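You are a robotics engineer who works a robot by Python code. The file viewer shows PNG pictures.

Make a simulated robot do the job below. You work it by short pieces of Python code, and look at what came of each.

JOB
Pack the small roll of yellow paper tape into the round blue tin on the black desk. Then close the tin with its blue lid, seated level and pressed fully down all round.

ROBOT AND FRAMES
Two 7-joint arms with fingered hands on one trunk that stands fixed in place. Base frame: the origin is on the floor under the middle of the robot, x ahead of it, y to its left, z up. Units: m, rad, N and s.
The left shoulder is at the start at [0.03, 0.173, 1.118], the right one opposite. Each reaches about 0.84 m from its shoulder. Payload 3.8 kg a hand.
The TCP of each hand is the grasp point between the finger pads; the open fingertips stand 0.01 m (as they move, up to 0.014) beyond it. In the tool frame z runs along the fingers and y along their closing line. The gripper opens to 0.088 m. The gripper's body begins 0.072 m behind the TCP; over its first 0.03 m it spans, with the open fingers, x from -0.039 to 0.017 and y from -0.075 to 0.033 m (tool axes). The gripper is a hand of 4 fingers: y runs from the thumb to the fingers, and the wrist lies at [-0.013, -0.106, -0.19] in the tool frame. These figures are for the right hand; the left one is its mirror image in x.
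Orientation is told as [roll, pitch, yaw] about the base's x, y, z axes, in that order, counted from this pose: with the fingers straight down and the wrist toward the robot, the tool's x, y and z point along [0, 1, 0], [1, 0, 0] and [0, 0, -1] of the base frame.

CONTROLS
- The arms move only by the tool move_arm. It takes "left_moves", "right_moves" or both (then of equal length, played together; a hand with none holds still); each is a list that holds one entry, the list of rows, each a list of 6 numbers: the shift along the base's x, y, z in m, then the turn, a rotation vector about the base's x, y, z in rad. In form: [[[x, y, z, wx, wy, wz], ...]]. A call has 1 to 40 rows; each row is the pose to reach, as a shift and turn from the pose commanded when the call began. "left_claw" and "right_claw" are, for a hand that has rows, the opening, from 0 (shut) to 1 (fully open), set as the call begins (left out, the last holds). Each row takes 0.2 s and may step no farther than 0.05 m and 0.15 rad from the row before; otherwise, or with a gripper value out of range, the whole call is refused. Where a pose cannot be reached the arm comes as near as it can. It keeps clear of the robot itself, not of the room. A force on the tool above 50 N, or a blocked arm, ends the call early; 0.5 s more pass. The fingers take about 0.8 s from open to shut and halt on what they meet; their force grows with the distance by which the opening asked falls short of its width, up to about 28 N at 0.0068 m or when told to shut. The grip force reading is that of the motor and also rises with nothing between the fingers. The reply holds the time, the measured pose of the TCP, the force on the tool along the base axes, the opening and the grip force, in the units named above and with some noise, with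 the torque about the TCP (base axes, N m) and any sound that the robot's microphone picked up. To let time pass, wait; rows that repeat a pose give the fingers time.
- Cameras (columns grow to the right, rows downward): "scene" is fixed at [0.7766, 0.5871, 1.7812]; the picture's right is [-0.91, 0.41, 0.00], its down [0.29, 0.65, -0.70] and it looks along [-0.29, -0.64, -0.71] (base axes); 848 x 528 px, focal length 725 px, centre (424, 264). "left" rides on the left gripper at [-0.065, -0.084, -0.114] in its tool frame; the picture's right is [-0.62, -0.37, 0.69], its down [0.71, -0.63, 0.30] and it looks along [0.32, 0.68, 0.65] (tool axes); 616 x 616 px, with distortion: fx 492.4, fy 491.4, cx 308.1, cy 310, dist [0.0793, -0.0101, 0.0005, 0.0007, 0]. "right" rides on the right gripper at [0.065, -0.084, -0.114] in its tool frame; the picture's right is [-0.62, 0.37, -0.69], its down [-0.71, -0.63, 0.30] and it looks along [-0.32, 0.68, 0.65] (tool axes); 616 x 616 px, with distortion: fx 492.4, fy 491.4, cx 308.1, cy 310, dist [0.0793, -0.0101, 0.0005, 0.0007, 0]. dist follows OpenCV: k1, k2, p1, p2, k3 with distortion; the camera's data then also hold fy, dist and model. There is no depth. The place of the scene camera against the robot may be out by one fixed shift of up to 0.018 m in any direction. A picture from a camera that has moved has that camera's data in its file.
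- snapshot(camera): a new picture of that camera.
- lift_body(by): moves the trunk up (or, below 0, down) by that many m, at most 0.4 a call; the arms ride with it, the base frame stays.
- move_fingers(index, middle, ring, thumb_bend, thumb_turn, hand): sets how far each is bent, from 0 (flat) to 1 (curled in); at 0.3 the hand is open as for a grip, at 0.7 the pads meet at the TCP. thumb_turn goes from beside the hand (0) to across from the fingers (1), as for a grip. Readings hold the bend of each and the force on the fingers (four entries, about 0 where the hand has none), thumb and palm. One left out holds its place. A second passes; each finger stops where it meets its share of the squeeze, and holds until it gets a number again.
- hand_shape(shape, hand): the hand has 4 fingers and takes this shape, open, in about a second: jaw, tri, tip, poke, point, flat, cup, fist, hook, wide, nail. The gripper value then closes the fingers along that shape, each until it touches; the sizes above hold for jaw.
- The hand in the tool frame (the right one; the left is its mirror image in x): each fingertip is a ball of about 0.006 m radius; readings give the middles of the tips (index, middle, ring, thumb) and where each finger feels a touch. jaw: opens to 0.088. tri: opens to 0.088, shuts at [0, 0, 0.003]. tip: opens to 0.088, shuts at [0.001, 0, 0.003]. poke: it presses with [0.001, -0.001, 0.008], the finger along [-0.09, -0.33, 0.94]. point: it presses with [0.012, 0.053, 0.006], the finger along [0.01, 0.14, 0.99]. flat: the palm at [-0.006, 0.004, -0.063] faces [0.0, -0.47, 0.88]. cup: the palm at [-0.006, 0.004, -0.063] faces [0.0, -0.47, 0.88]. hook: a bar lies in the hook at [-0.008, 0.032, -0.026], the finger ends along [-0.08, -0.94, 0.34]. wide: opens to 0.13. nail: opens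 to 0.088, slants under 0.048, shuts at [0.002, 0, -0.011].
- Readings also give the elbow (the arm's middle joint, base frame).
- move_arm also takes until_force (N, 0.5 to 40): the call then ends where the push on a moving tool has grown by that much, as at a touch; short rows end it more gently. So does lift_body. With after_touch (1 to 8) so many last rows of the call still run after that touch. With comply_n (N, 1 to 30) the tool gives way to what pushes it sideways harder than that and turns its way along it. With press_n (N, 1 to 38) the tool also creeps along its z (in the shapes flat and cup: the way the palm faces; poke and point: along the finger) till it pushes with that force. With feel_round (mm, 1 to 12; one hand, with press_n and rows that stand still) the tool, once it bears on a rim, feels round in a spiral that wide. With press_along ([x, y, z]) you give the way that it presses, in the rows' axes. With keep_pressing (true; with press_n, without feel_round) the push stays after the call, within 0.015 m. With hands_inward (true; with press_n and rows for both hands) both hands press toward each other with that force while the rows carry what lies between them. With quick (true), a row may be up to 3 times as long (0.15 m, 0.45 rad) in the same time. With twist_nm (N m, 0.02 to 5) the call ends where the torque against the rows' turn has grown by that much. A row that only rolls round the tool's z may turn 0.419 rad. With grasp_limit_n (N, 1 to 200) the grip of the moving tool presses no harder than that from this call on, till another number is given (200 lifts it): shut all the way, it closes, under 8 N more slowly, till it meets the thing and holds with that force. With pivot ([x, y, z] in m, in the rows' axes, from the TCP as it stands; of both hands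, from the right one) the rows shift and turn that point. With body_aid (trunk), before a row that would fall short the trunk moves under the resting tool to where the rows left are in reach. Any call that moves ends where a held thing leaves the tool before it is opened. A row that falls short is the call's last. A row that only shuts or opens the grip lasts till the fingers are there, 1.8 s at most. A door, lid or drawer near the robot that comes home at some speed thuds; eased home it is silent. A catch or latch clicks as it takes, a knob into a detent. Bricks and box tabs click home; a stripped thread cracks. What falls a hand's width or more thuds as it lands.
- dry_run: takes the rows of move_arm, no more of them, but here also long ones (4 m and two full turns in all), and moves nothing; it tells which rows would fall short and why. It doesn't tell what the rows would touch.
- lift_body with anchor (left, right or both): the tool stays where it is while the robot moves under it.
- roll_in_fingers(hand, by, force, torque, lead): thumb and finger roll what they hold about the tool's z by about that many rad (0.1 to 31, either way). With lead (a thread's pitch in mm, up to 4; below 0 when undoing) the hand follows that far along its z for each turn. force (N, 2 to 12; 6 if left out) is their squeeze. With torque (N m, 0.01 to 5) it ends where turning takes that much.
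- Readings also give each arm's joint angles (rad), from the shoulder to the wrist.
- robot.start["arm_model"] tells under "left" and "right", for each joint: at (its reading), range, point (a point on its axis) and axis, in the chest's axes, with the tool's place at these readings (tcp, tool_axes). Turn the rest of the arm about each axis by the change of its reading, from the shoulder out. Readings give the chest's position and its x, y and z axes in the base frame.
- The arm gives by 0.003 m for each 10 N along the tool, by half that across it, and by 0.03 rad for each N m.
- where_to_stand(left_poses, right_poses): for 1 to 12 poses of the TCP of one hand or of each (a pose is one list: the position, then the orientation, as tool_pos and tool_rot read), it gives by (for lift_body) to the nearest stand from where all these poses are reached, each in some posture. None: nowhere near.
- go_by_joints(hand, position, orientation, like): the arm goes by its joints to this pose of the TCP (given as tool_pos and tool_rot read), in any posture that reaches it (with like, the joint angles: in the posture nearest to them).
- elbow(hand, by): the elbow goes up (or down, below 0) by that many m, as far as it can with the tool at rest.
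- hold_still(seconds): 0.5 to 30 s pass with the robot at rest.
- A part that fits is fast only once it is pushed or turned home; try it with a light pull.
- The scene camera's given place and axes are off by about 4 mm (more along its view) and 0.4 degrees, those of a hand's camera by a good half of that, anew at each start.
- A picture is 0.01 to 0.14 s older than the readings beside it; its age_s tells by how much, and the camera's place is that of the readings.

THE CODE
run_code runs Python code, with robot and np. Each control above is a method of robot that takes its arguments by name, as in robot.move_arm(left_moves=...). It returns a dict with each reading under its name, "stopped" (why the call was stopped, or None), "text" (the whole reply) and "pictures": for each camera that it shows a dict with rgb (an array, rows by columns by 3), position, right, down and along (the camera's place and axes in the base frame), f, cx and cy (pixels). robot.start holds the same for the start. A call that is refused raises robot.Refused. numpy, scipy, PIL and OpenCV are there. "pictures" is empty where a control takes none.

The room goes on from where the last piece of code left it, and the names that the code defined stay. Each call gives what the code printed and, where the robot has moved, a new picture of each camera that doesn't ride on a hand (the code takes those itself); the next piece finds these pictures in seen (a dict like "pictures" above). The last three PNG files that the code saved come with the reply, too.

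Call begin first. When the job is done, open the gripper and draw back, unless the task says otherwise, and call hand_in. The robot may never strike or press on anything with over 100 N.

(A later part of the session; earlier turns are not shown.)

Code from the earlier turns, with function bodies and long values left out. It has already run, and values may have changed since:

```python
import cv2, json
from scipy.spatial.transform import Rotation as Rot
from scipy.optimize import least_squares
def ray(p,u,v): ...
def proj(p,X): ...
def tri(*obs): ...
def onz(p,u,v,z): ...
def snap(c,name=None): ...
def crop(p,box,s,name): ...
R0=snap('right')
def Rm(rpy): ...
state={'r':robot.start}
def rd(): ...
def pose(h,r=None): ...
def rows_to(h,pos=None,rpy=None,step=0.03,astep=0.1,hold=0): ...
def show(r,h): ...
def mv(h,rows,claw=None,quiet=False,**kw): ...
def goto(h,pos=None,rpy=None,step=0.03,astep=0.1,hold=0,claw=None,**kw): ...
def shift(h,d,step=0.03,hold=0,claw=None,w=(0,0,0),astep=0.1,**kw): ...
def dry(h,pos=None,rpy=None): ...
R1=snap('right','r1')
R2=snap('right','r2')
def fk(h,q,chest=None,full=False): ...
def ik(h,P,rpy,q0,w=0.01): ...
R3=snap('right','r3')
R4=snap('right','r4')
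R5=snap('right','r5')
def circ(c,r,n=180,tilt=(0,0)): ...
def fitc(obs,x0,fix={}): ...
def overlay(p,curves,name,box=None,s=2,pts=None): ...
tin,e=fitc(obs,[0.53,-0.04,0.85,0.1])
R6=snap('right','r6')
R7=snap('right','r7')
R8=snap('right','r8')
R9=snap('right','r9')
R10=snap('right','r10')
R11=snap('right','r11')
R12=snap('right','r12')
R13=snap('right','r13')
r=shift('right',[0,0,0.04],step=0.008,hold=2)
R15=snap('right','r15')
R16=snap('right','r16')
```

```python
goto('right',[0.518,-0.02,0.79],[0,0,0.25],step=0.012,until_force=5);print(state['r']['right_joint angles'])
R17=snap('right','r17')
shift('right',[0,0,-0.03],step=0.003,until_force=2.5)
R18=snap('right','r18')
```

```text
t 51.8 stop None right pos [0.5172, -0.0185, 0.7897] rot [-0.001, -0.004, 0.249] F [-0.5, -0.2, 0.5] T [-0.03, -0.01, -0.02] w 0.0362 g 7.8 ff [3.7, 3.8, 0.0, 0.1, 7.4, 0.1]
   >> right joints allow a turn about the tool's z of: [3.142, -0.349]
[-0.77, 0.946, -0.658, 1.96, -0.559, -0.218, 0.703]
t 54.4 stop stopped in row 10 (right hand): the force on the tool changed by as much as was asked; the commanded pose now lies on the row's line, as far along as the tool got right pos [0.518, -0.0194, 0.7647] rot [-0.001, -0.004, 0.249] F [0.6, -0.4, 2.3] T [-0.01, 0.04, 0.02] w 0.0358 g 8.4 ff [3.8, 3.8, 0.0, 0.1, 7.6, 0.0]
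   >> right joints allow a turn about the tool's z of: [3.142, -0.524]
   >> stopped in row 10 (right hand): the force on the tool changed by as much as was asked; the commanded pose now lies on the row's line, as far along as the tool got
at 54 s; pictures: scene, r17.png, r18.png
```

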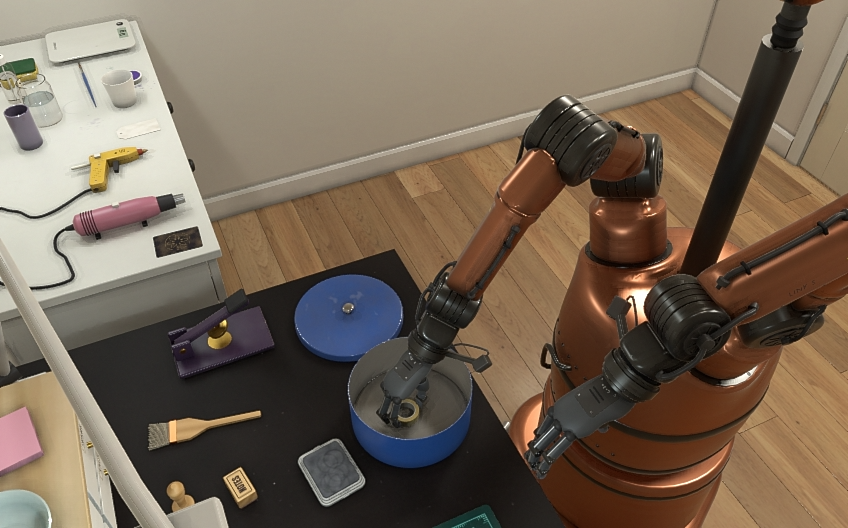

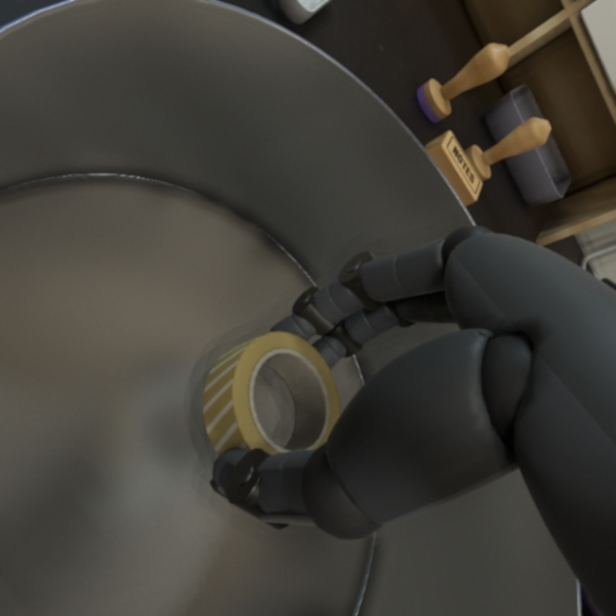

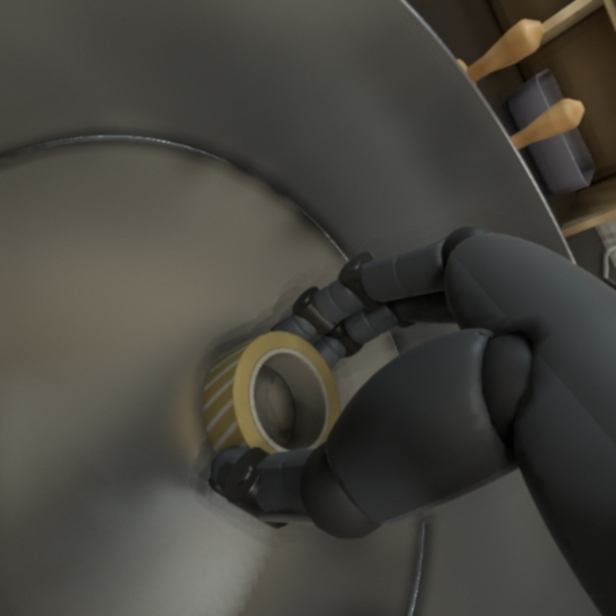

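```python
shift('right',[0,0,0.0007],hold=0,quiet=True)
mv('right',[[0]*6]*4,claw=0.65)
shift('right',[0,0,0.03],step=0.008)
shift('right',[0,0,0.13],step=0.02,hold=2)
R19=snap('right','r19')
```

```text
t 56.3 stop None right pos [0.518, -0.0179, 0.7652] rot [-0.001, -0.004, 0.249] F [0.0, 0.5, 0.2] T [0.0, 0.0, -0.04] w 0.0578 g 0.1 ff [0.0, 0.1, 0.0, 0.1, 0.0, 0.0]
   >> right joints allow a turn about the tool's z of: [3.142, -0.524]
t 57.6 stop None right pos [0.516, -0.0203, 0.794] rot [-0.001, -0.004, 0.249] F [-0.3, 0.1, 0.5] T [0.0, -0.02, -0.01] w 0.0578 g 0.0 ff [0.0, 0.0, 0.0, 0.0, 0.1, 0.1]
   >> right joints allow a turn about the tool's z of: [3.142, -0.349]
t 59.5 stop None right pos [0.5177, -0.0197, 0.9257] rot [-0.001, -0.004, 0.249] F [0.1, 0.0, -0.5] T [0.02, 0.01, 0.0] w 0.0578 g 0.0 ff [0.0, 0.0, 0.0, 0.0, 0.1, 0.0]
   >> right joints allow a turn about the tool's z of: [2.618, -2.443]
at 60 s; pictures: scene, r19.png
```

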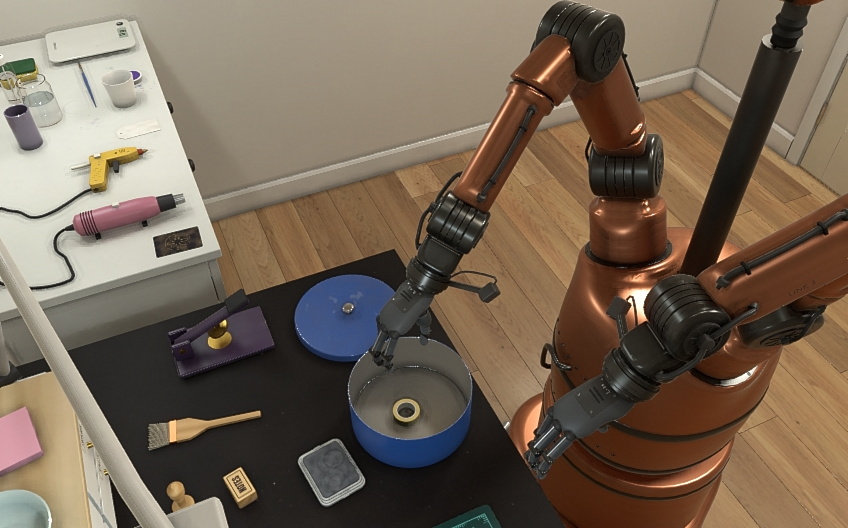

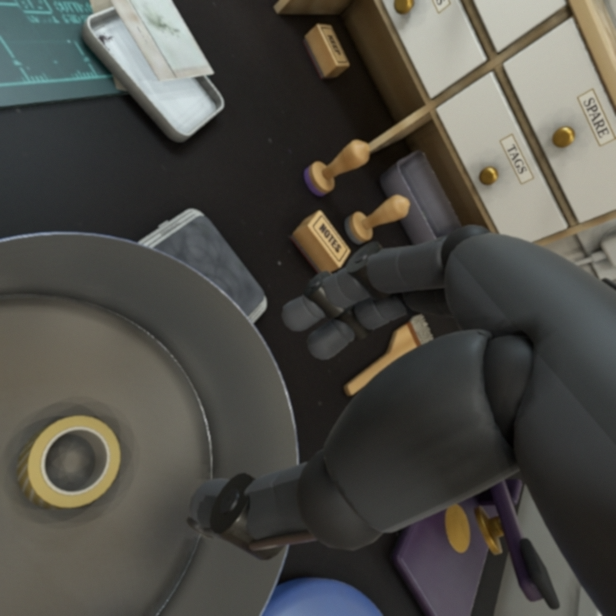

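```python
goto('right',[0.50,-0.255,0.92],[0,0,0.0],hold=2);R20=snap('right','r20')
goto('right',[0.50,-0.255,0.83],[0,0,0.0],hold=2);R21=snap('right','r21');print(state['r']['right_joint angles'])
dry('right',[0.47,-0.27,0.83],[0,-0.35,0.0])
```

```text
t 61.7 stop None right pos [0.499, -0.2546, 0.919] rot [0.004, -0.005, 0.001] F [-0.5, -0.5, -0.8] T [0.0, 0.0, -0.01] w 0.0578 g 0.1 ff [0.1, 0.0, 0.1, 0.1, 0.0, 0.0]
   >> right joints allow a turn about the tool's z of: [3.491, 0.0]
t 62.8 stop None right pos [0.501, -0.2535, 0.8304] rot [-0.001, 0.004, 0.001] F [-0.5, -0.1, -0.7] T [-0.03, -0.01, -0.01] w 0.0578 g 0.0 ff [0.0, 0.1, 0.1, 0.0, 0.0, 0.0]
   >> right joints allow a turn about the tool's z of: [3.665, -0.175]
[-0.185, 0.527, -0.497, 2.072, -0.555, -0.129, 0.291]
every row is in reach
right fingertips at the last pose, as now bent (base frame): [[0.504, -0.264, 0.84], [0.503, -0.279, 0.84], [0.448, -0.292, 0.872], [0.437, -0.271, 0.815]]
at 63 s; pictures: scene, r20.png, r21.png
```

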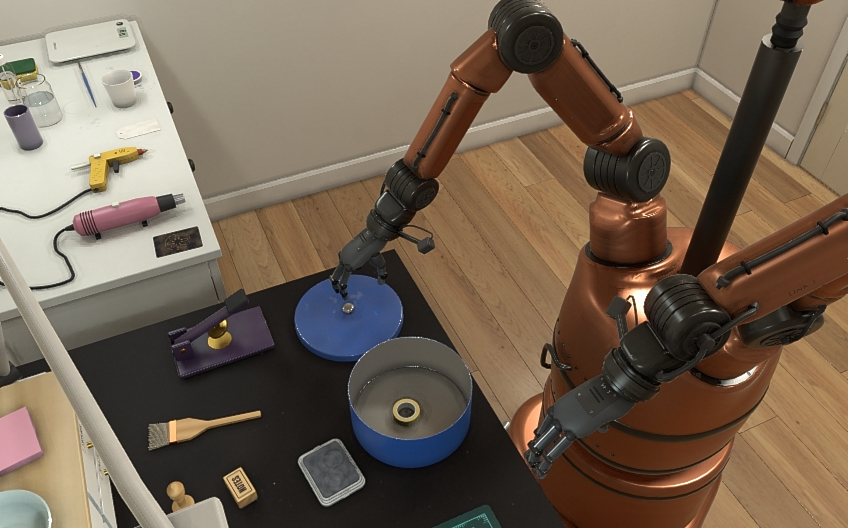

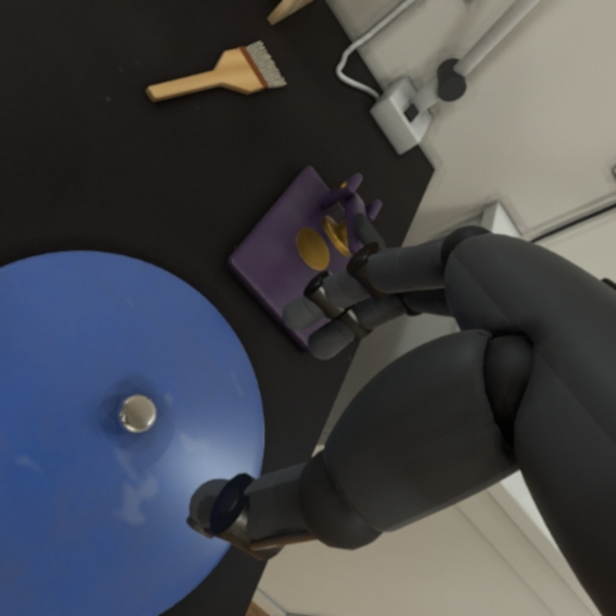

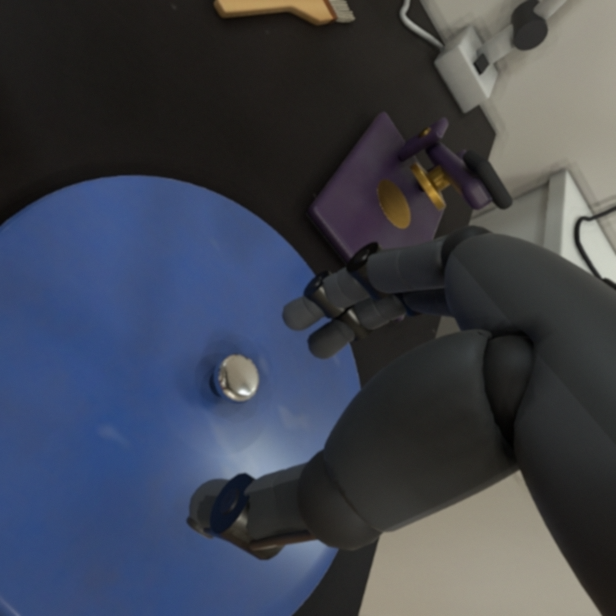

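```python
goto('right',[0.44,-0.26,0.81],[0,-0.2,0.0],step=0.02,hold=2);R22=snap('right','r22');print(state['r']['right_joint angles'])
crop(R21,(195,335,285,425),10,'a')
u,v=proj(R22,[0.529,-0.257,0.78])[0].astype(int);print(u,v)
crop(R22,(u-45,v-45,u+45,v+45),10,'b')
```

```text
t 64.1 stop None right pos [0.4393, -0.2607, 0.8099] rot [-0.006, -0.199, -0.001] F [0.5, -0.2, -0.5] T [-0.05, -0.05, 0.0] w 0.0578 g 0.1 ff [0.0, 0.0, 0.0, 0.1, 0.0, 0.0]
   >> right joints allow a turn about the tool's z of: [1.222, -5.585]
[-0.293, 0.562, -0.752, 2.416, -0.449, -0.707, 0.147]
281 282
at 64 s; pictures: scene, r22.png, a.png, b.png
```

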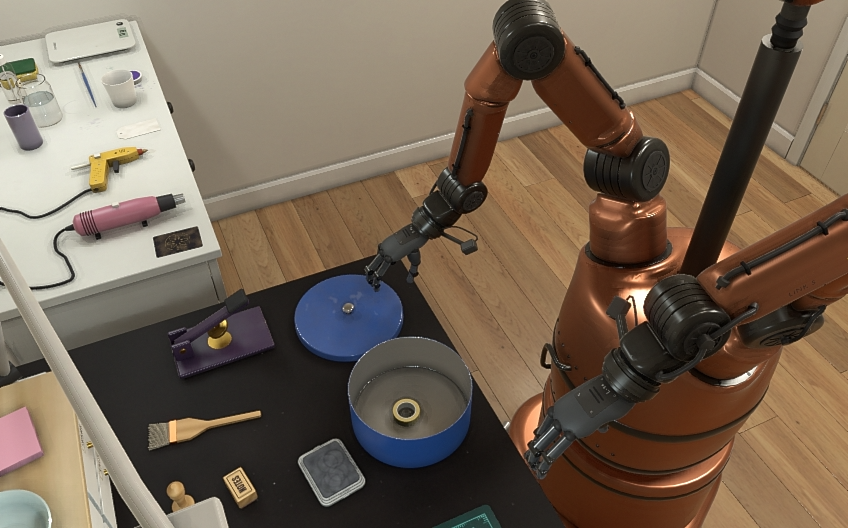

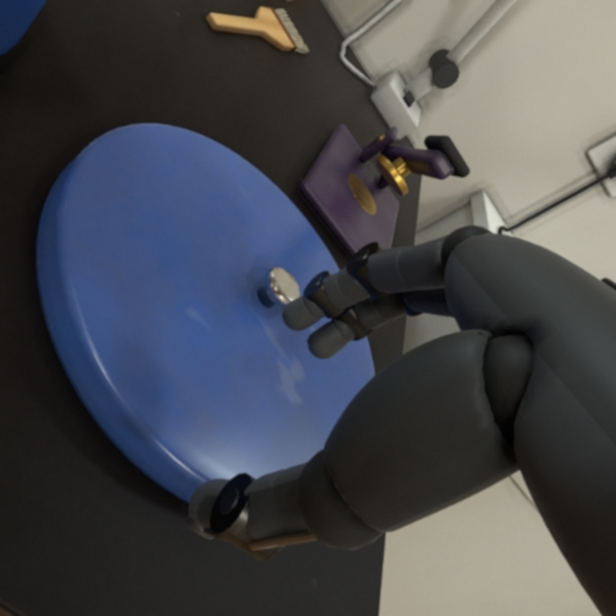

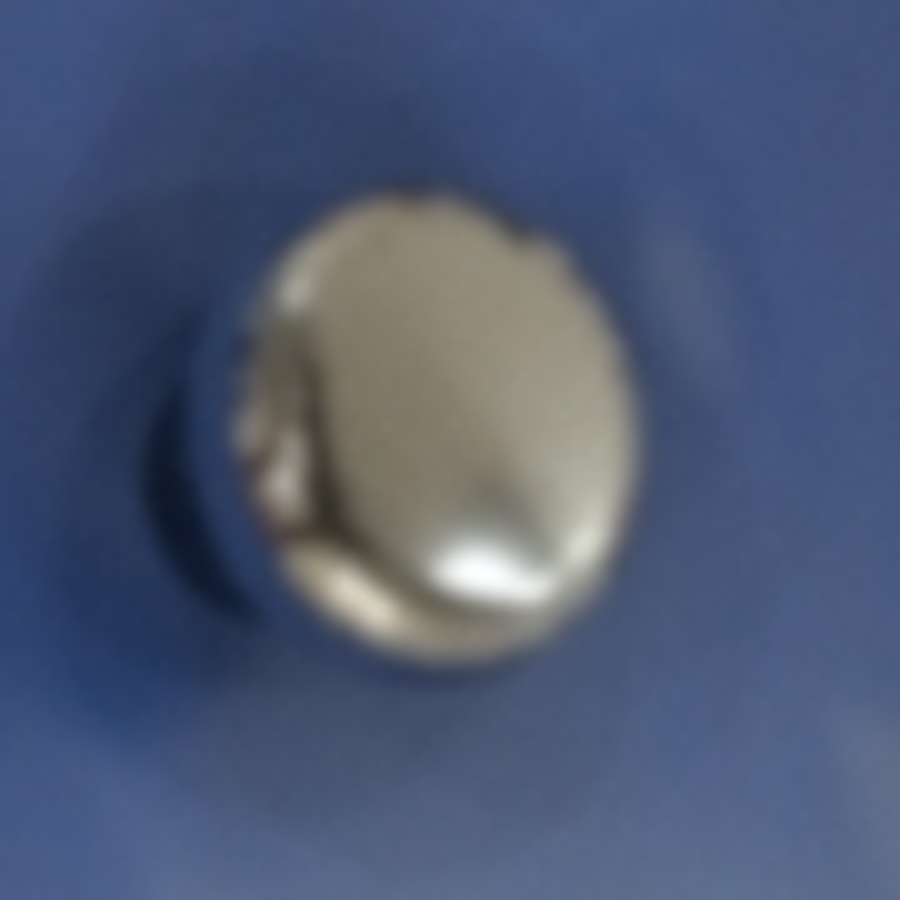

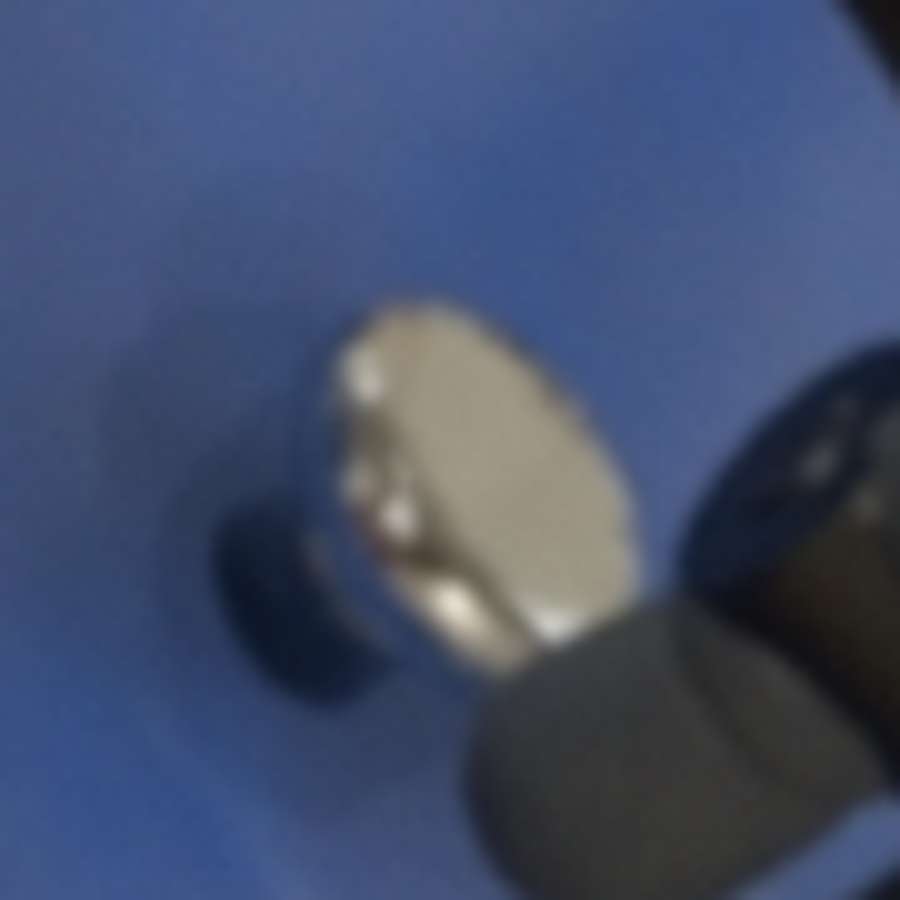

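```python
views=[R0,R1,R2,R3,R4,R5,R6,R7,R8,R9,R10,R11,R12,R13,R15,R16,R17,R18,R19,R20,R21,R22]
mask=np.full((616,616),255,np.uint8)
cv2.fillPoly(mask,[np.array([(270,290),(340,240),(450,215),(520,225),(616,270),(616,616),(545,616),(505,490),(385,545),(280,590),(150,612),(150,540),(190,440),(195,340)])],0)
sift=cv2.SIFT_create(contrastThreshold=0.015)
feats=[]
for p in views:
    g=cv2.cvtColor(p['rgb'],cv2.COLOR_RGB2GRAY);g2=cv2.resize(g,None,fx=1,fy=1)
    k,d=sift.detectAndCompute(g2,mask);feats.append((np.array([x.pt for x in k])-0.25,d))
print([len(f[0]) for f in feats])
def rays(p,uv):
    K=np.array([[p['f'],0,p['cx']],[0,p.get('fy',p['f']),p['cy']],[0,0,1]])
    xy=cv2.undistortPoints(np.array(uv,float).reshape(-1,1,2),K,np.array(p.get('dist',np.zeros(5)))).reshape(-1,2)
    d=np.c_[xy,np.ones(len(xy))];return d/np.linalg.norm(d,axis=1,keepdims=True)
def CR(p): return np.array([p['right'],p['down'],p['along']]).T
bf=cv2.BFMatcher();pairs=[]
for i in range(len(views)):
  for j in range(i+1,len(views)):
    b=views[j]['position']-views[i]['position']
    if np.linalg.norm(b)<0.03: continue
    m=[a for a,c in bf.knnMatch(feats[i][1],feats[j][1],k=2) if a.distance<0.7*c.distance]
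    if len(m)<5: continue
    ia=np.array([a.queryIdx for a in m]);ib=np.array([a.trainIdx for a in m])
    di=rays(views[i],feats[i][0][ia])@CR(views[i]).T;dj=rays(views[j],feats[j][0][ib])@CR(views[j]).T
    n=np.cross(b,di);n/=np.linalg.norm(n,axis=1,keepdims=True);e=np.abs((n*dj).sum(1))
    ok=e<0.015
    pairs.append((i,j,ia[ok],ib[ok]))
print(len(pairs),sum(len(p[2]) for p in pairs))
par={}
def find(a):
    while par.setdefault(a,a)!=a:a=par[a]
    return a
for i,j,ia,ib in pairs:
    for a,b in zip(ia,ib): par[find((i,a))]=find((j,b))
tr={}
for a in list(par): tr.setdefault(find(a),[]).append(a)
tracks=[]
for t in tr.values():
    if len(t)<3 or len({a[0] for a in t})<len(t):continue
    X,e=tri(*[(views[i],*feats[i][0][k]) for i,k in t])
    if max(e)<0.008 and 0.7<X[2]<1.3 and 0.3<X[0]<1.3: tracks.append((t,X))
print(len(tracks),sum(len(t[0]) for t in tracks))
```

```text
[435, 499, 529, 352, 565, 715, 368, 272, 181, 182, 276, 265, 210, 137, 227, 425, 213, 157, 606, 200, 176, 204]
215 4330
341 1515
at 64 s; pictures: none, as the robot has not moved
```

```python
from scipy.sparse import lil_matrix
import time
ov=np.array([i for t,X in tracks for i,k in t]);op=np.array([n for n,(t,X) in enumerate(tracks) for _ in t])
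od=np.array([rays(views[i],[feats[i][0][k]])[0] for t,X in tracks for i,k in t]);oxy=od[:,:2]/od[:,2:]
C0=np.array([p['position'] for p in views]);Rc0=np.array([CR(p) for p in views]);nv=len(views)
def unpack(x): return x[:6],x[6:6+6*nv].reshape(nv,6),x[6+6*nv:].reshape(-1,3)
def res(x):
    m,pv,X=unpack(x)
    C=C0+Rc0@m[:3]+pv[:,:3];R=Rc0@Rot.from_rotvec(m[3:]).as_matrix()@Rot.from_rotvec(pv[:,3:]).as_matrix()
    Y=np.einsum('nij,ni->nj',R[ov],X[op]-C[ov])
    r=(Y[:,:2]/Y[:,2:]-oxy)*492/0.5
    r=r/np.sqrt(np.sqrt(1+(r**2).sum(1,keepdims=True)/4))
    return np.r_[r.ravel(),m/np.array([.0025,.0025,.004,.004,.004,.004]),(pv/np.array([.0005]*3+[.001]*3)).ravel()]
x0=np.r_[np.zeros(6+6*nv),np.array([X for t,X in tracks]).ravel()]
S=lil_matrix((2*len(ov)+6+6*nv,len(x0)),dtype=int)
for n in range(len(ov)):
    S[2*n:2*n+2,:6]=1;S[2*n:2*n+2,6+6*ov[n]:12+6*ov[n]]=1;S[2*n:2*n+2,6+6*nv+3*op[n]:9+6*nv+3*op[n]]=1
for n in range(6+6*nv):S[2*len(ov)+n,n]=1
from scipy.optimize._numdiff import approx_derivative,group_columns
from scipy.sparse.linalg import spsolve
import scipy.sparse as sp
S=S.tocsr();grp=group_columns(S);x=x0.copy();t0=time.time()
for it in range(15):
    r=res(x);J=approx_derivative(res,x,method='2-point',sparsity=(S,grp),abs_step=1e-7)
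    H=(J.T@J).tocsc();x=x-spsolve(H+1e-3*sp.eye(len(x)),J.T@r)
print(time.time()-t0,(res(x0)**2).sum(),(res(x)**2).sum(),2*len(ov))
m,pv,Xs=unpack(x);print(m);print(pv*1000)
print(np.sqrt(np.diag(np.linalg.inv(H.toarray()))[:6]))
```

```text
1.5717065334320068 8018.131454199746 2994.377051523721 3030
[ 0.001  -0.0013  0.0021 -0.0039  0.005  -0.0006]
[[-0.3772 -0.1828  0.382  -0.7226  0.3434  1.2074]
 [ 0.4581 -1.0589 -0.5803 -2.4191  0.6653 -0.4526]
 [ 0.7304  0.0868  0.2998 -0.1733 -0.2754 -0.853 ]
 [-0.6809  0.763  -0.3608  0.2023 -2.3298 -0.7589]
 [ 0.0979  0.1542 -0.13   -0.0691  0.8077 -1.2725]
 [ 0.7575  0.3107 -0.1401  1.45    0.444   1.4924]
 [-0.8588  0.6659  0.419   0.5695  0.3446  0.4143]
 [ 0.7609 -0.3287 -0.3705  0.1781 -0.7145 -0.1153]
 [-0.1292 -0.2478 -0.6147  1.5231 -0.4877 -1.5877]
 [ 0.6228  0.0106 -0.0614  0.8003 -0.9576 -0.8741]
 [ 0.0019 -0.2224 -0.1551  0.0483 -0.936   0.2987]
 [ 0.2016 -0.9225 -0.2677 -0.7409  0.7652  0.2848]
 [ 0.6158 -0.1626 -0.2027 -0.6508  0.8006 -0.3174]
 [ 0.0618  0.2216  0.4123  0.804   1.5021 -0.3828]
 [-1.2467  0.5159  0.146  -0.0891  0.4531  0.4778]
 [-0.923  -0.169   0.2755  0.4274 -0.2335 -0.0797]
 [ 0.1954  0.1489 -0.7607  0.1829 -1.6387 -0.8548]
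 [-0.0803 -0.6328  0.274  -1.3029  0.7304  1.2309]
 [-0.4648  0.6133  0.8686 -0.0894  0.0005  1.0136]
 [-0.4133  0.0069  0.169   0.2456  0.9161  0.4517]
 [ 0.7997  0.2852  0.1981  0.229   0.1194  0.0167]
 [-0.1233  0.1639  0.2137 -0.6495 -0.0079  0.6247]]
[0.0019 0.0012 0.0019 0.001  0.0009 0.0013]
at 64 s; pictures: none, as the robot has not moved
```

```python
MO=m.copy()
def corr(p,d=np.zeros(6),m=None):
    m=MO if m is None else m
    q=dict(p);R=CR(p);q['position']=p['position']+R@m[:3]+d[:3]
    R=R@Rot.from_rotvec(m[3:]).as_matrix()@Rot.from_rotvec(d[3:]).as_matrix()
    q['right'],q['down'],q['along']=R.T;return q
names=[0,1,2,3,4,5,6,7,8,9,10,11,12,13,15,16,17,18,19,20,21,22]
V={n:corr(p,d) for n,p,d in zip(names,views,pv)}
print('knob',tri((V[0],105.3,327.3),(V[1],198,453),(V[2],118.7,504),(V[3],72,562),(V[20],138,413),(V[21],238,377.5),(V[22],283,285)))
print('tape',tri((V[9],103,566),(V[10],141,421),(V[11],210,403),(V[12],240,411)))
print('tape0',tri((V[3],126,290),(V[4],289.5,352),(V[5],311.5,385),(V[6],160,341),(V[7],182.5,412)))
from scipy.ndimage import map_coordinates,gaussian_filter1d
def edges(p,c,r,chan,n=180,w=6,thr=2.0,msk=mask,sign=-1,outer=False):
    im=p['rgb'].astype(float)
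    g={'b':im[...,2]-0.5*(im[...,0]+im[...,1]),'B':im[...,2],'l':im.mean(2)}[chan]
    P=circ(c,r,n);a=proj(p,P);b=proj(p,circ(c,r+0.001,n))
    T=np.roll(a,-1,0)-np.roll(a,1,0);N=np.c_[T[:,1],-T[:,0]];N/=np.linalg.norm(N,axis=1,keepdims=True)
    N*=np.sign(((b-a)*N).sum(1))[:,None]
    out=[];s=np.arange(-w,w+.01,0.25)
    dep=(P-p['position'])@p['along']
    for u,nn,dp in zip(a,N,dep):
        if dp<0.03 or not(w+2<u[0]<im.shape[1]-w-2 and w+2<u[1]<im.shape[0]-w-2):continue
        if msk is not None and msk[int(u[1]),int(u[0])]==0:continue
        t=np.array([-nn[1],nn[0]])
        prof=np.mean([map_coordinates(g,[u[1]+s*nn[1]+k*t[1],u[0]+s*nn[0]+k*t[0]],order=1) for k in(-1.5,0,1.5)],0)
        d=sign*gaussian_filter1d(prof,2.5,order=1)*4
        k=np.argmax(d)
        if d[k]>thr and 2<k<len(s)-3: out.append(u+s[k]*nn)
    return np.array(out).reshape(-1,2)
def onz_many(p,uv,z):
    d=rays(p,uv)@CR(p).T;return p['position']+d*((z-p['position'][2])/d[:,2])[:,None]
def fitc2(obs,x0,fix={}):
    def full(x):
        x=x.copy()
        for k,v in fix.items():x[k]=v
        return x
    def f(x):
        x=full(x);return np.concatenate([np.linalg.norm(onz_many(p,pts,x[2])[:,:2]-x[:2],axis=1)-x[3] for p,pts in obs if len(pts)])
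    s=least_squares(f,np.array(x0,float),loss='cauchy',f_scale=0.0005)
    return full(s.x),np.median(np.abs(s.fun))
t=tin.copy()
for it in range(3):
    obs=[(V[n],edges(V[n],t[:3],t[3],'B',w=7 if it<2 else 4)) for n in (0,1,2,4,5,13,16,17,18,19)]
    t,e=fitc2(obs,t);print(t,e,[len(o[1]) for o in obs])
TIN=t
overlay(V[5],[circ(t[:3],t[3])],'a',(0,200,280,540),3,pts=obs[4][1])
overlay(V[17],[circ(t[:3],t[3])],'b',s=2,pts=obs[7][1])
```

```text
knob (array([ 0.5318, -0.2608,  0.7805]), [0.0002, 0.0003, 0.0005, 0.0005, 0.0002, 0.0003, 0.0006])
tape (array([ 0.6499, -0.1572,  0.7585]), [0.001, 0.0006, 0.0004, 0.0005])
tape0 (array([ 0.7056, -0.1677,  0.7654]), [0.0002, 0.0004, 0.0004, 0.0004, 0.0003])
[ 0.5129 -0.0202  0.8331  0.0986] 0.00022567148165237444 [0, 84, 55, 106, 81, 0, 40, 31, 29, 36]
[ 0.5129 -0.0201  0.8329  0.0987] 0.0002710439637256673 [16, 86, 58, 106, 82, 0, 42, 33, 29, 37]
[ 0.5129 -0.0201  0.833   0.0987] 0.00025609522610257895 [20, 87, 60, 105, 82, 1, 42, 34, 29, 37]
at 64 s; pictures: a.png, b.png
```

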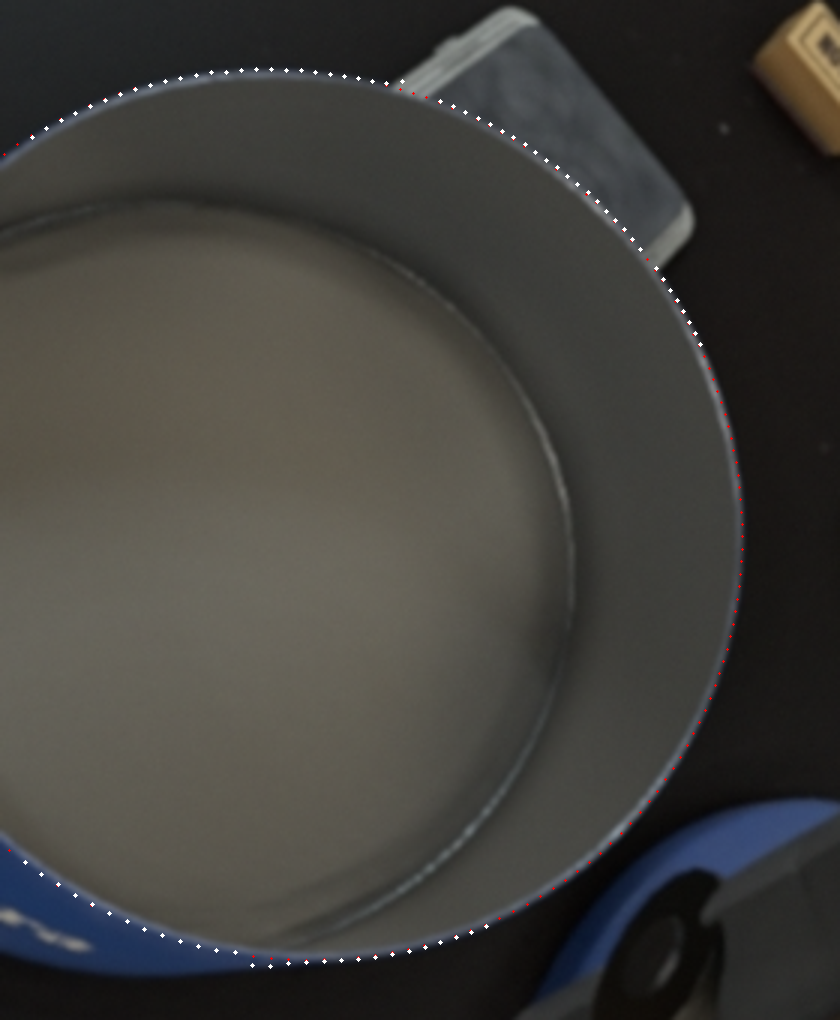

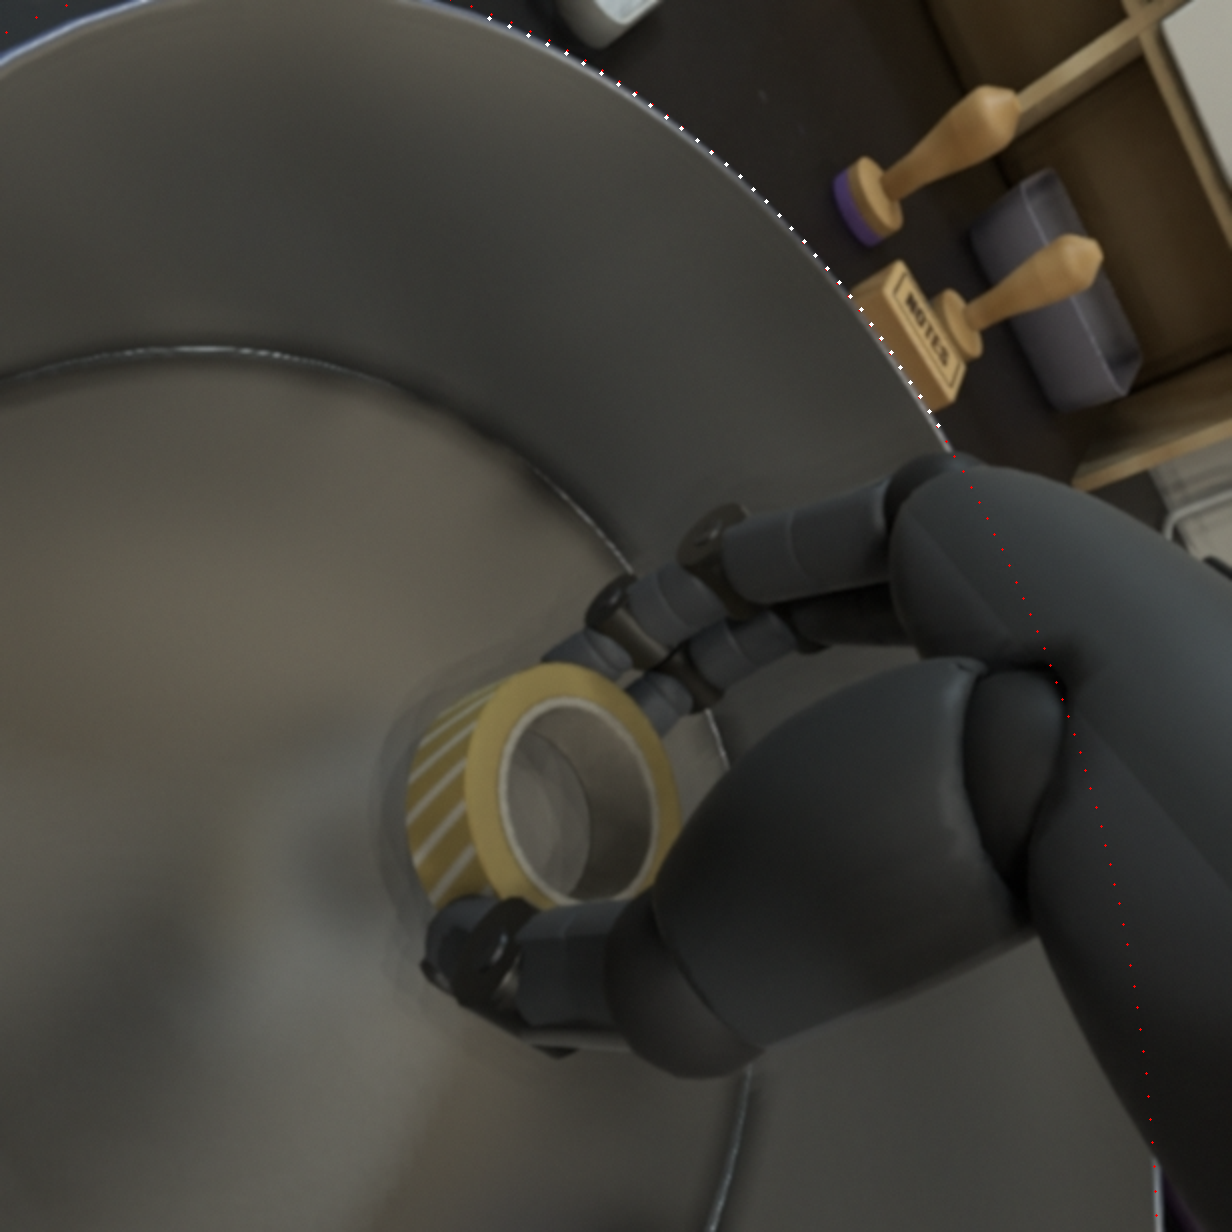

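```python
goto('right',[0.50,-0.26,0.85],[0,0,0.15],step=0.02)
r=robot.lift_body(by=0.07);state['r']=r;show(r,'left');print(r['left_joint angles'],r['right_joint angles'])
for P,o in [([0.41,0.21,0.87],[0,-0.5,-1.08]),([0.46,0.24,0.87],[0,-0.5,-1.2]),([0.41,0.21,0.87],[0,-0.3,-0.9])]:
    dry('left',P,o)
    print(ik('left',np.array(P),o,np.array(r['left_joint angles'])))
```

```text
t 65.5 stop None right pos [0.5006, -0.2609, 0.8504] rot [0.003, 0.002, 0.149] F [-0.3, 0.8, -0.2] T [-0.04, 0.0, 0.03] w 0.0578 g 0.0 ff [0.1, 0.1, 0.0, 0.0, 0.0, 0.1]
   >> right joints allow a turn about the tool's z of: [0.0, 0.0]
t 66.9 stop None left pos [0.4207, 0.2519, 1.0848] rot [-0.001, 0.002, 0.001] F [-0.8, -0.4, -0.7] T [0.01, -0.03, 0.0] w 0.0876 g 0.1 ff [0.0, 0.0, 0.0, 0.0, 0.1, 0.0]
[-0.227, -0.096, -0.269, 2.152, -0.627, 0.473, 0.305] [0.243, 0.426, -0.024, 2.033, -1.04, 0.019, 0.511]
every row is in reach
left fingertips at the last pose, as now bent (base frame): [[0.426, 0.168, 0.892], [0.439, 0.174, 0.892], [0.45, 0.182, 0.895], [0.389, 0.248, 0.846]]
(array([ 0.4012,  0.6556, -0.2825,  2.0699, -1.8385, -1.0795,  0.2781]), np.float64(0.00012916408272060993))
every row is in reach
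left fingertips at the last pose, as now bent (base frame): [[0.471, 0.197, 0.892], [0.484, 0.2, 0.892], [0.497, 0.207, 0.895], [0.444, 0.28, 0.846]]
(array([ 0.348 ,  0.7856, -0.3542,  1.7326, -1.9742, -1.2466,  0.4846]), np.float64(0.0001568338434258466))
every row is in reach
left fingertips at the last pose, as now bent (base frame): [[0.435, 0.169, 0.883], [0.447, 0.177, 0.883], [0.457, 0.186, 0.885], [0.38, 0.247, 0.855]]
(array([ 0.3018,  0.5376, -0.284 ,  2.2137, -1.6578, -0.7853,  0.2933]), np.float64(0.00012223188955001271))
at 67 s; pictures: scene
```

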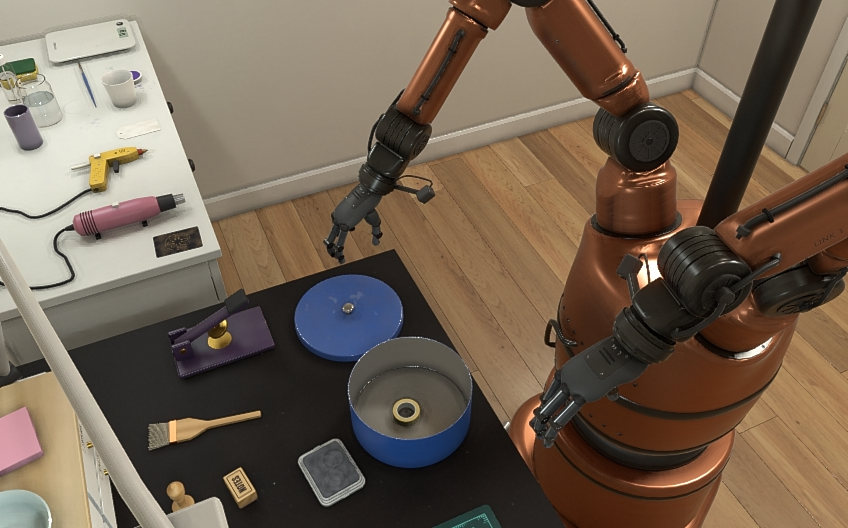

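```python
goto('left',[0.41,0.22,0.98],[0,-0.5,-1.08],step=0.025,astep=0.08)
goto('left',[0.41,0.21,0.85],[0,-0.5,-1.08],step=0.02,hold=2)
L1=snap('left','l1')
overlay(L1,[circ(TIN[:3],TIN[3]),circ([TIN[0],TIN[1],0.751],TIN[3])],'a',s=2)
```

```text
t 70.4 stop None left pos [0.4093, 0.2192, 0.9787] rot [0.008, -0.504, -1.086] F [-0.1, 0.3, -0.7] T [-0.01, -0.04, 0.0] w 0.0876 g 0.1 ff [0.1, 0.0, 0.0, 0.0, 0.0, 0.0]
   >> left joints allow a turn about the tool's z of: [2.793, -6.283]
t 72.3 stop None left pos [0.4088, 0.2095, 0.851] rot [0.0, -0.497, -1.079] F [0.4, 0.2, 0.1] T [0.01, 0.0, 0.03] w 0.0876 g 0.0 ff [0.0, 0.0, 0.1, 0.0, 0.1, 0.0]
   >> left joints allow a turn about the tool's z of: [2.793, -6.283]
at 72 s; pictures: scene, l1.png, a.png
```

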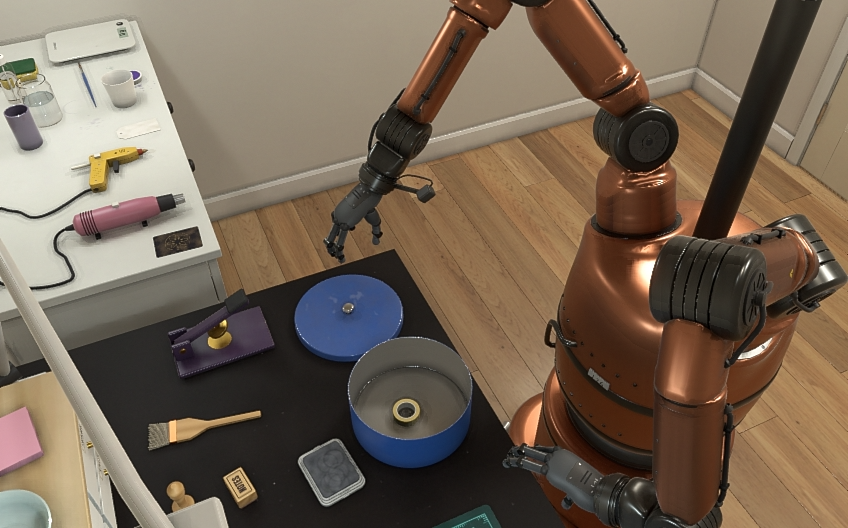

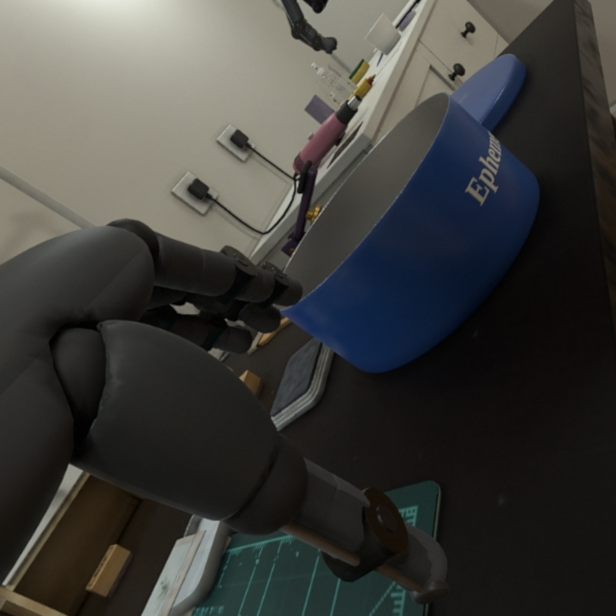

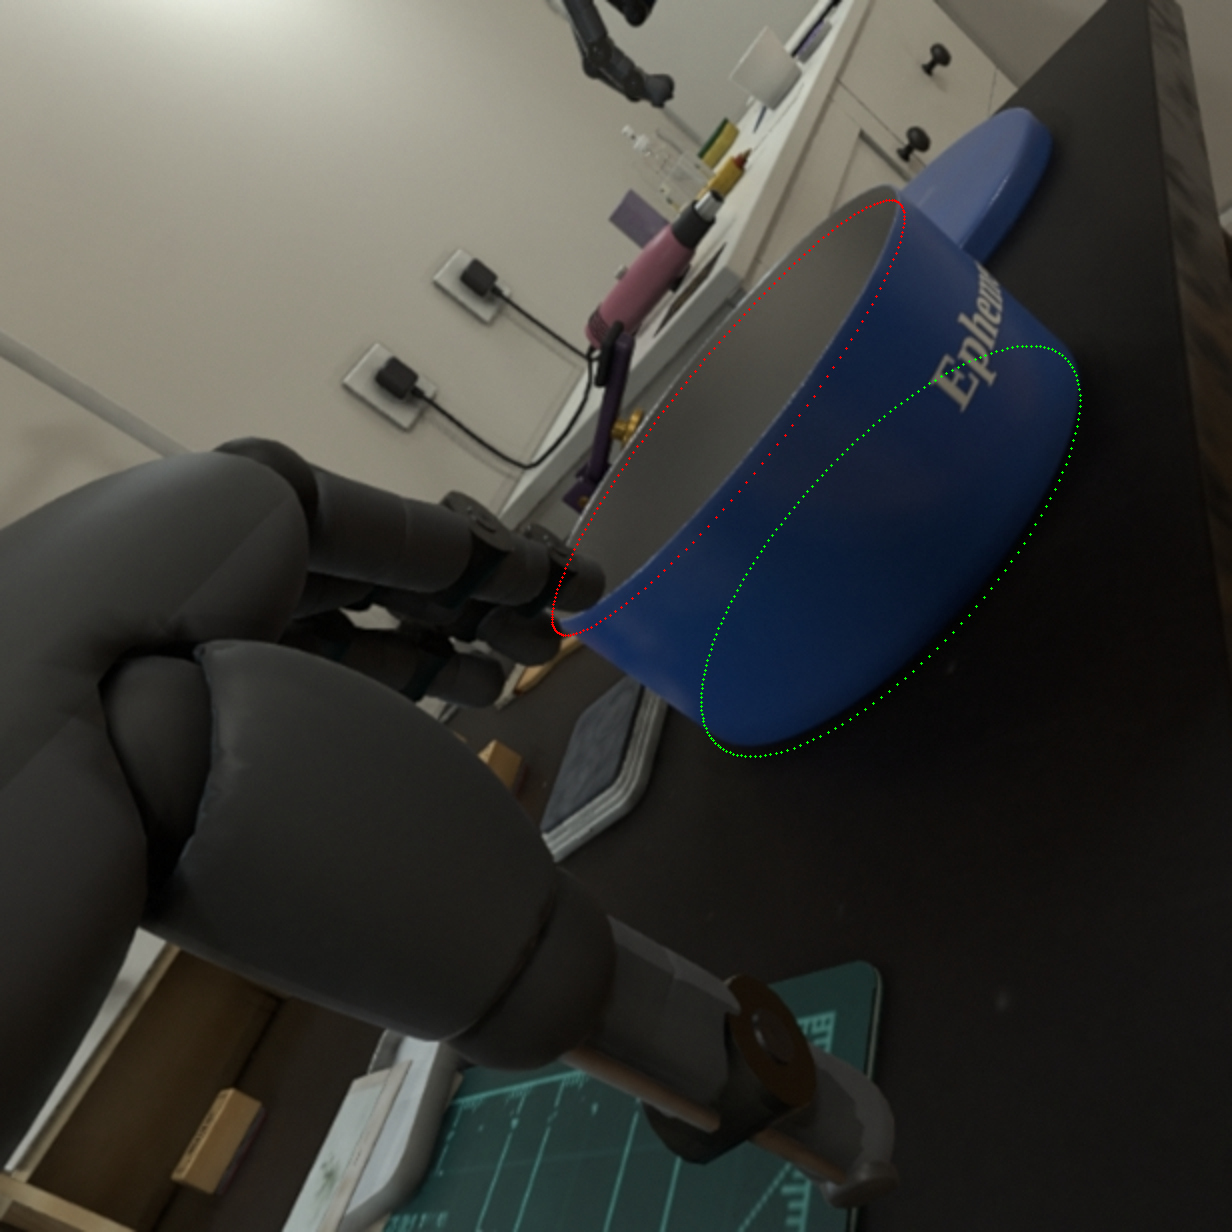

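```python
r=robot.hand_shape(shape='fist',hand='left');state['r']=r
rd();L2=snap('left','l2')
def rectify(p,target,f=1400,W=1100,Hh=600,level=True):
    o=p['position'];a=np.array(target)-o;dist=np.linalg.norm(a[:2])
    if level:
        dz=a[2];a[2]=0
    a/=np.linalg.norm(a);rt=np.cross(a,[0,0,1]);rt/=np.linalg.norm(rt);dn=np.cross(a,rt)
    cy=Hh/2+(f*dz/dist if level else 0)
    q=dict(position=o,right=rt,down=dn,along=a,f=f,cx=W/2,cy=cy)
    U,Vv=np.meshgrid(np.arange(W),np.arange(Hh))
    D=((U-W/2)/f)[...,None]*rt+((Vv-cy)/f)[...,None]*dn+a
    uv=proj(p,o+D.reshape(-1,3)).reshape(Hh,W,2).astype(np.float32)
    q['rgb']=cv2.remap(p['rgb'],uv[...,0],uv[...,1],cv2.INTER_CUBIC);return q
def bright(q,g=0.65):
    q=dict(q);q['rgb']=(255*(q['rgb']/255.)**g).astype(np.uint8);return q
Q2=rectify(L2,[0.512,-0.02,0.84],f=1600)
def ridge(p,c,r,n=240,w=6,thr=1.0,msk=mask):
    im=p['rgb'].astype(float);g=im[...,2]
    P=circ(c,r,n);a=proj(p,P)
    T=np.roll(a,-1,0)-np.roll(a,1,0);N=np.c_[T[:,1],-T[:,0]];N/=np.linalg.norm(N,axis=1,keepdims=True)
    out=[];s=np.arange(-w-3,w+3.01,0.25);dep=(P-p['position'])@p['along']
    for u,nn,dp in zip(a,N,dep):
        if dp<0.03 or not(w+4<u[0]<im.shape[1]-w-4 and w+4<u[1]<im.shape[0]-w-4):continue
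        if msk is not None and msk[int(u[1]),int(u[0])]==0:continue
        t=np.array([-nn[1],nn[0]])
        prof=np.mean([map_coordinates(g,[u[1]+s*nn[1]+k*t[1],u[0]+s*nn[0]+k*t[0]],order=1) for k in(-1.5,0,1.5)],0)
        prof=gaussian_filter1d(prof,1.5);k=12+np.argmax(prof[12:-12])
        if prof[k]>max(prof[k-12],prof[k+12])+4 and 13<k<len(s)-14: out.append(u+s[k]*nn)
    return np.array(out).reshape(-1,2)
t=np.array([0.511,-0.02,0.837,0.097])
for it in range(3):
    obs=[(V[n],ridge(V[n],t[:3],t[3],w=8 if it<1 else 4)) for n in (0,1,2,4,5,13,16,17,18,19)]
    t,e=fitc2(obs,t);print(t,e,[len(o[1]) for o in obs])
TIN=t
overlay(bright(Q2),[circ(t[:3],t[3]),circ([t[0],t[1],0.751],t[3])],'a',s=1)
overlay(V[17],[circ(t[:3],t[3])],'b',s=2,pts=obs[7][1])
```

```text
[ 0.5117 -0.0201  0.8345  0.0972] 0.00014312855155621668 [0, 113, 76, 140, 107, 1, 51, 4, 0, 44]
[ 0.5123 -0.0199  0.8333  0.0975] 0.00021143690317011743 [18, 114, 78, 140, 109, 4, 55, 29, 1, 49]
[ 0.5125 -0.0198  0.8327  0.0977] 0.0002602792521197994 [19, 115, 78, 140, 109, 0, 54, 45, 39, 50]
at 74 s; pictures: scene, l2.png, a.png, b.png
```

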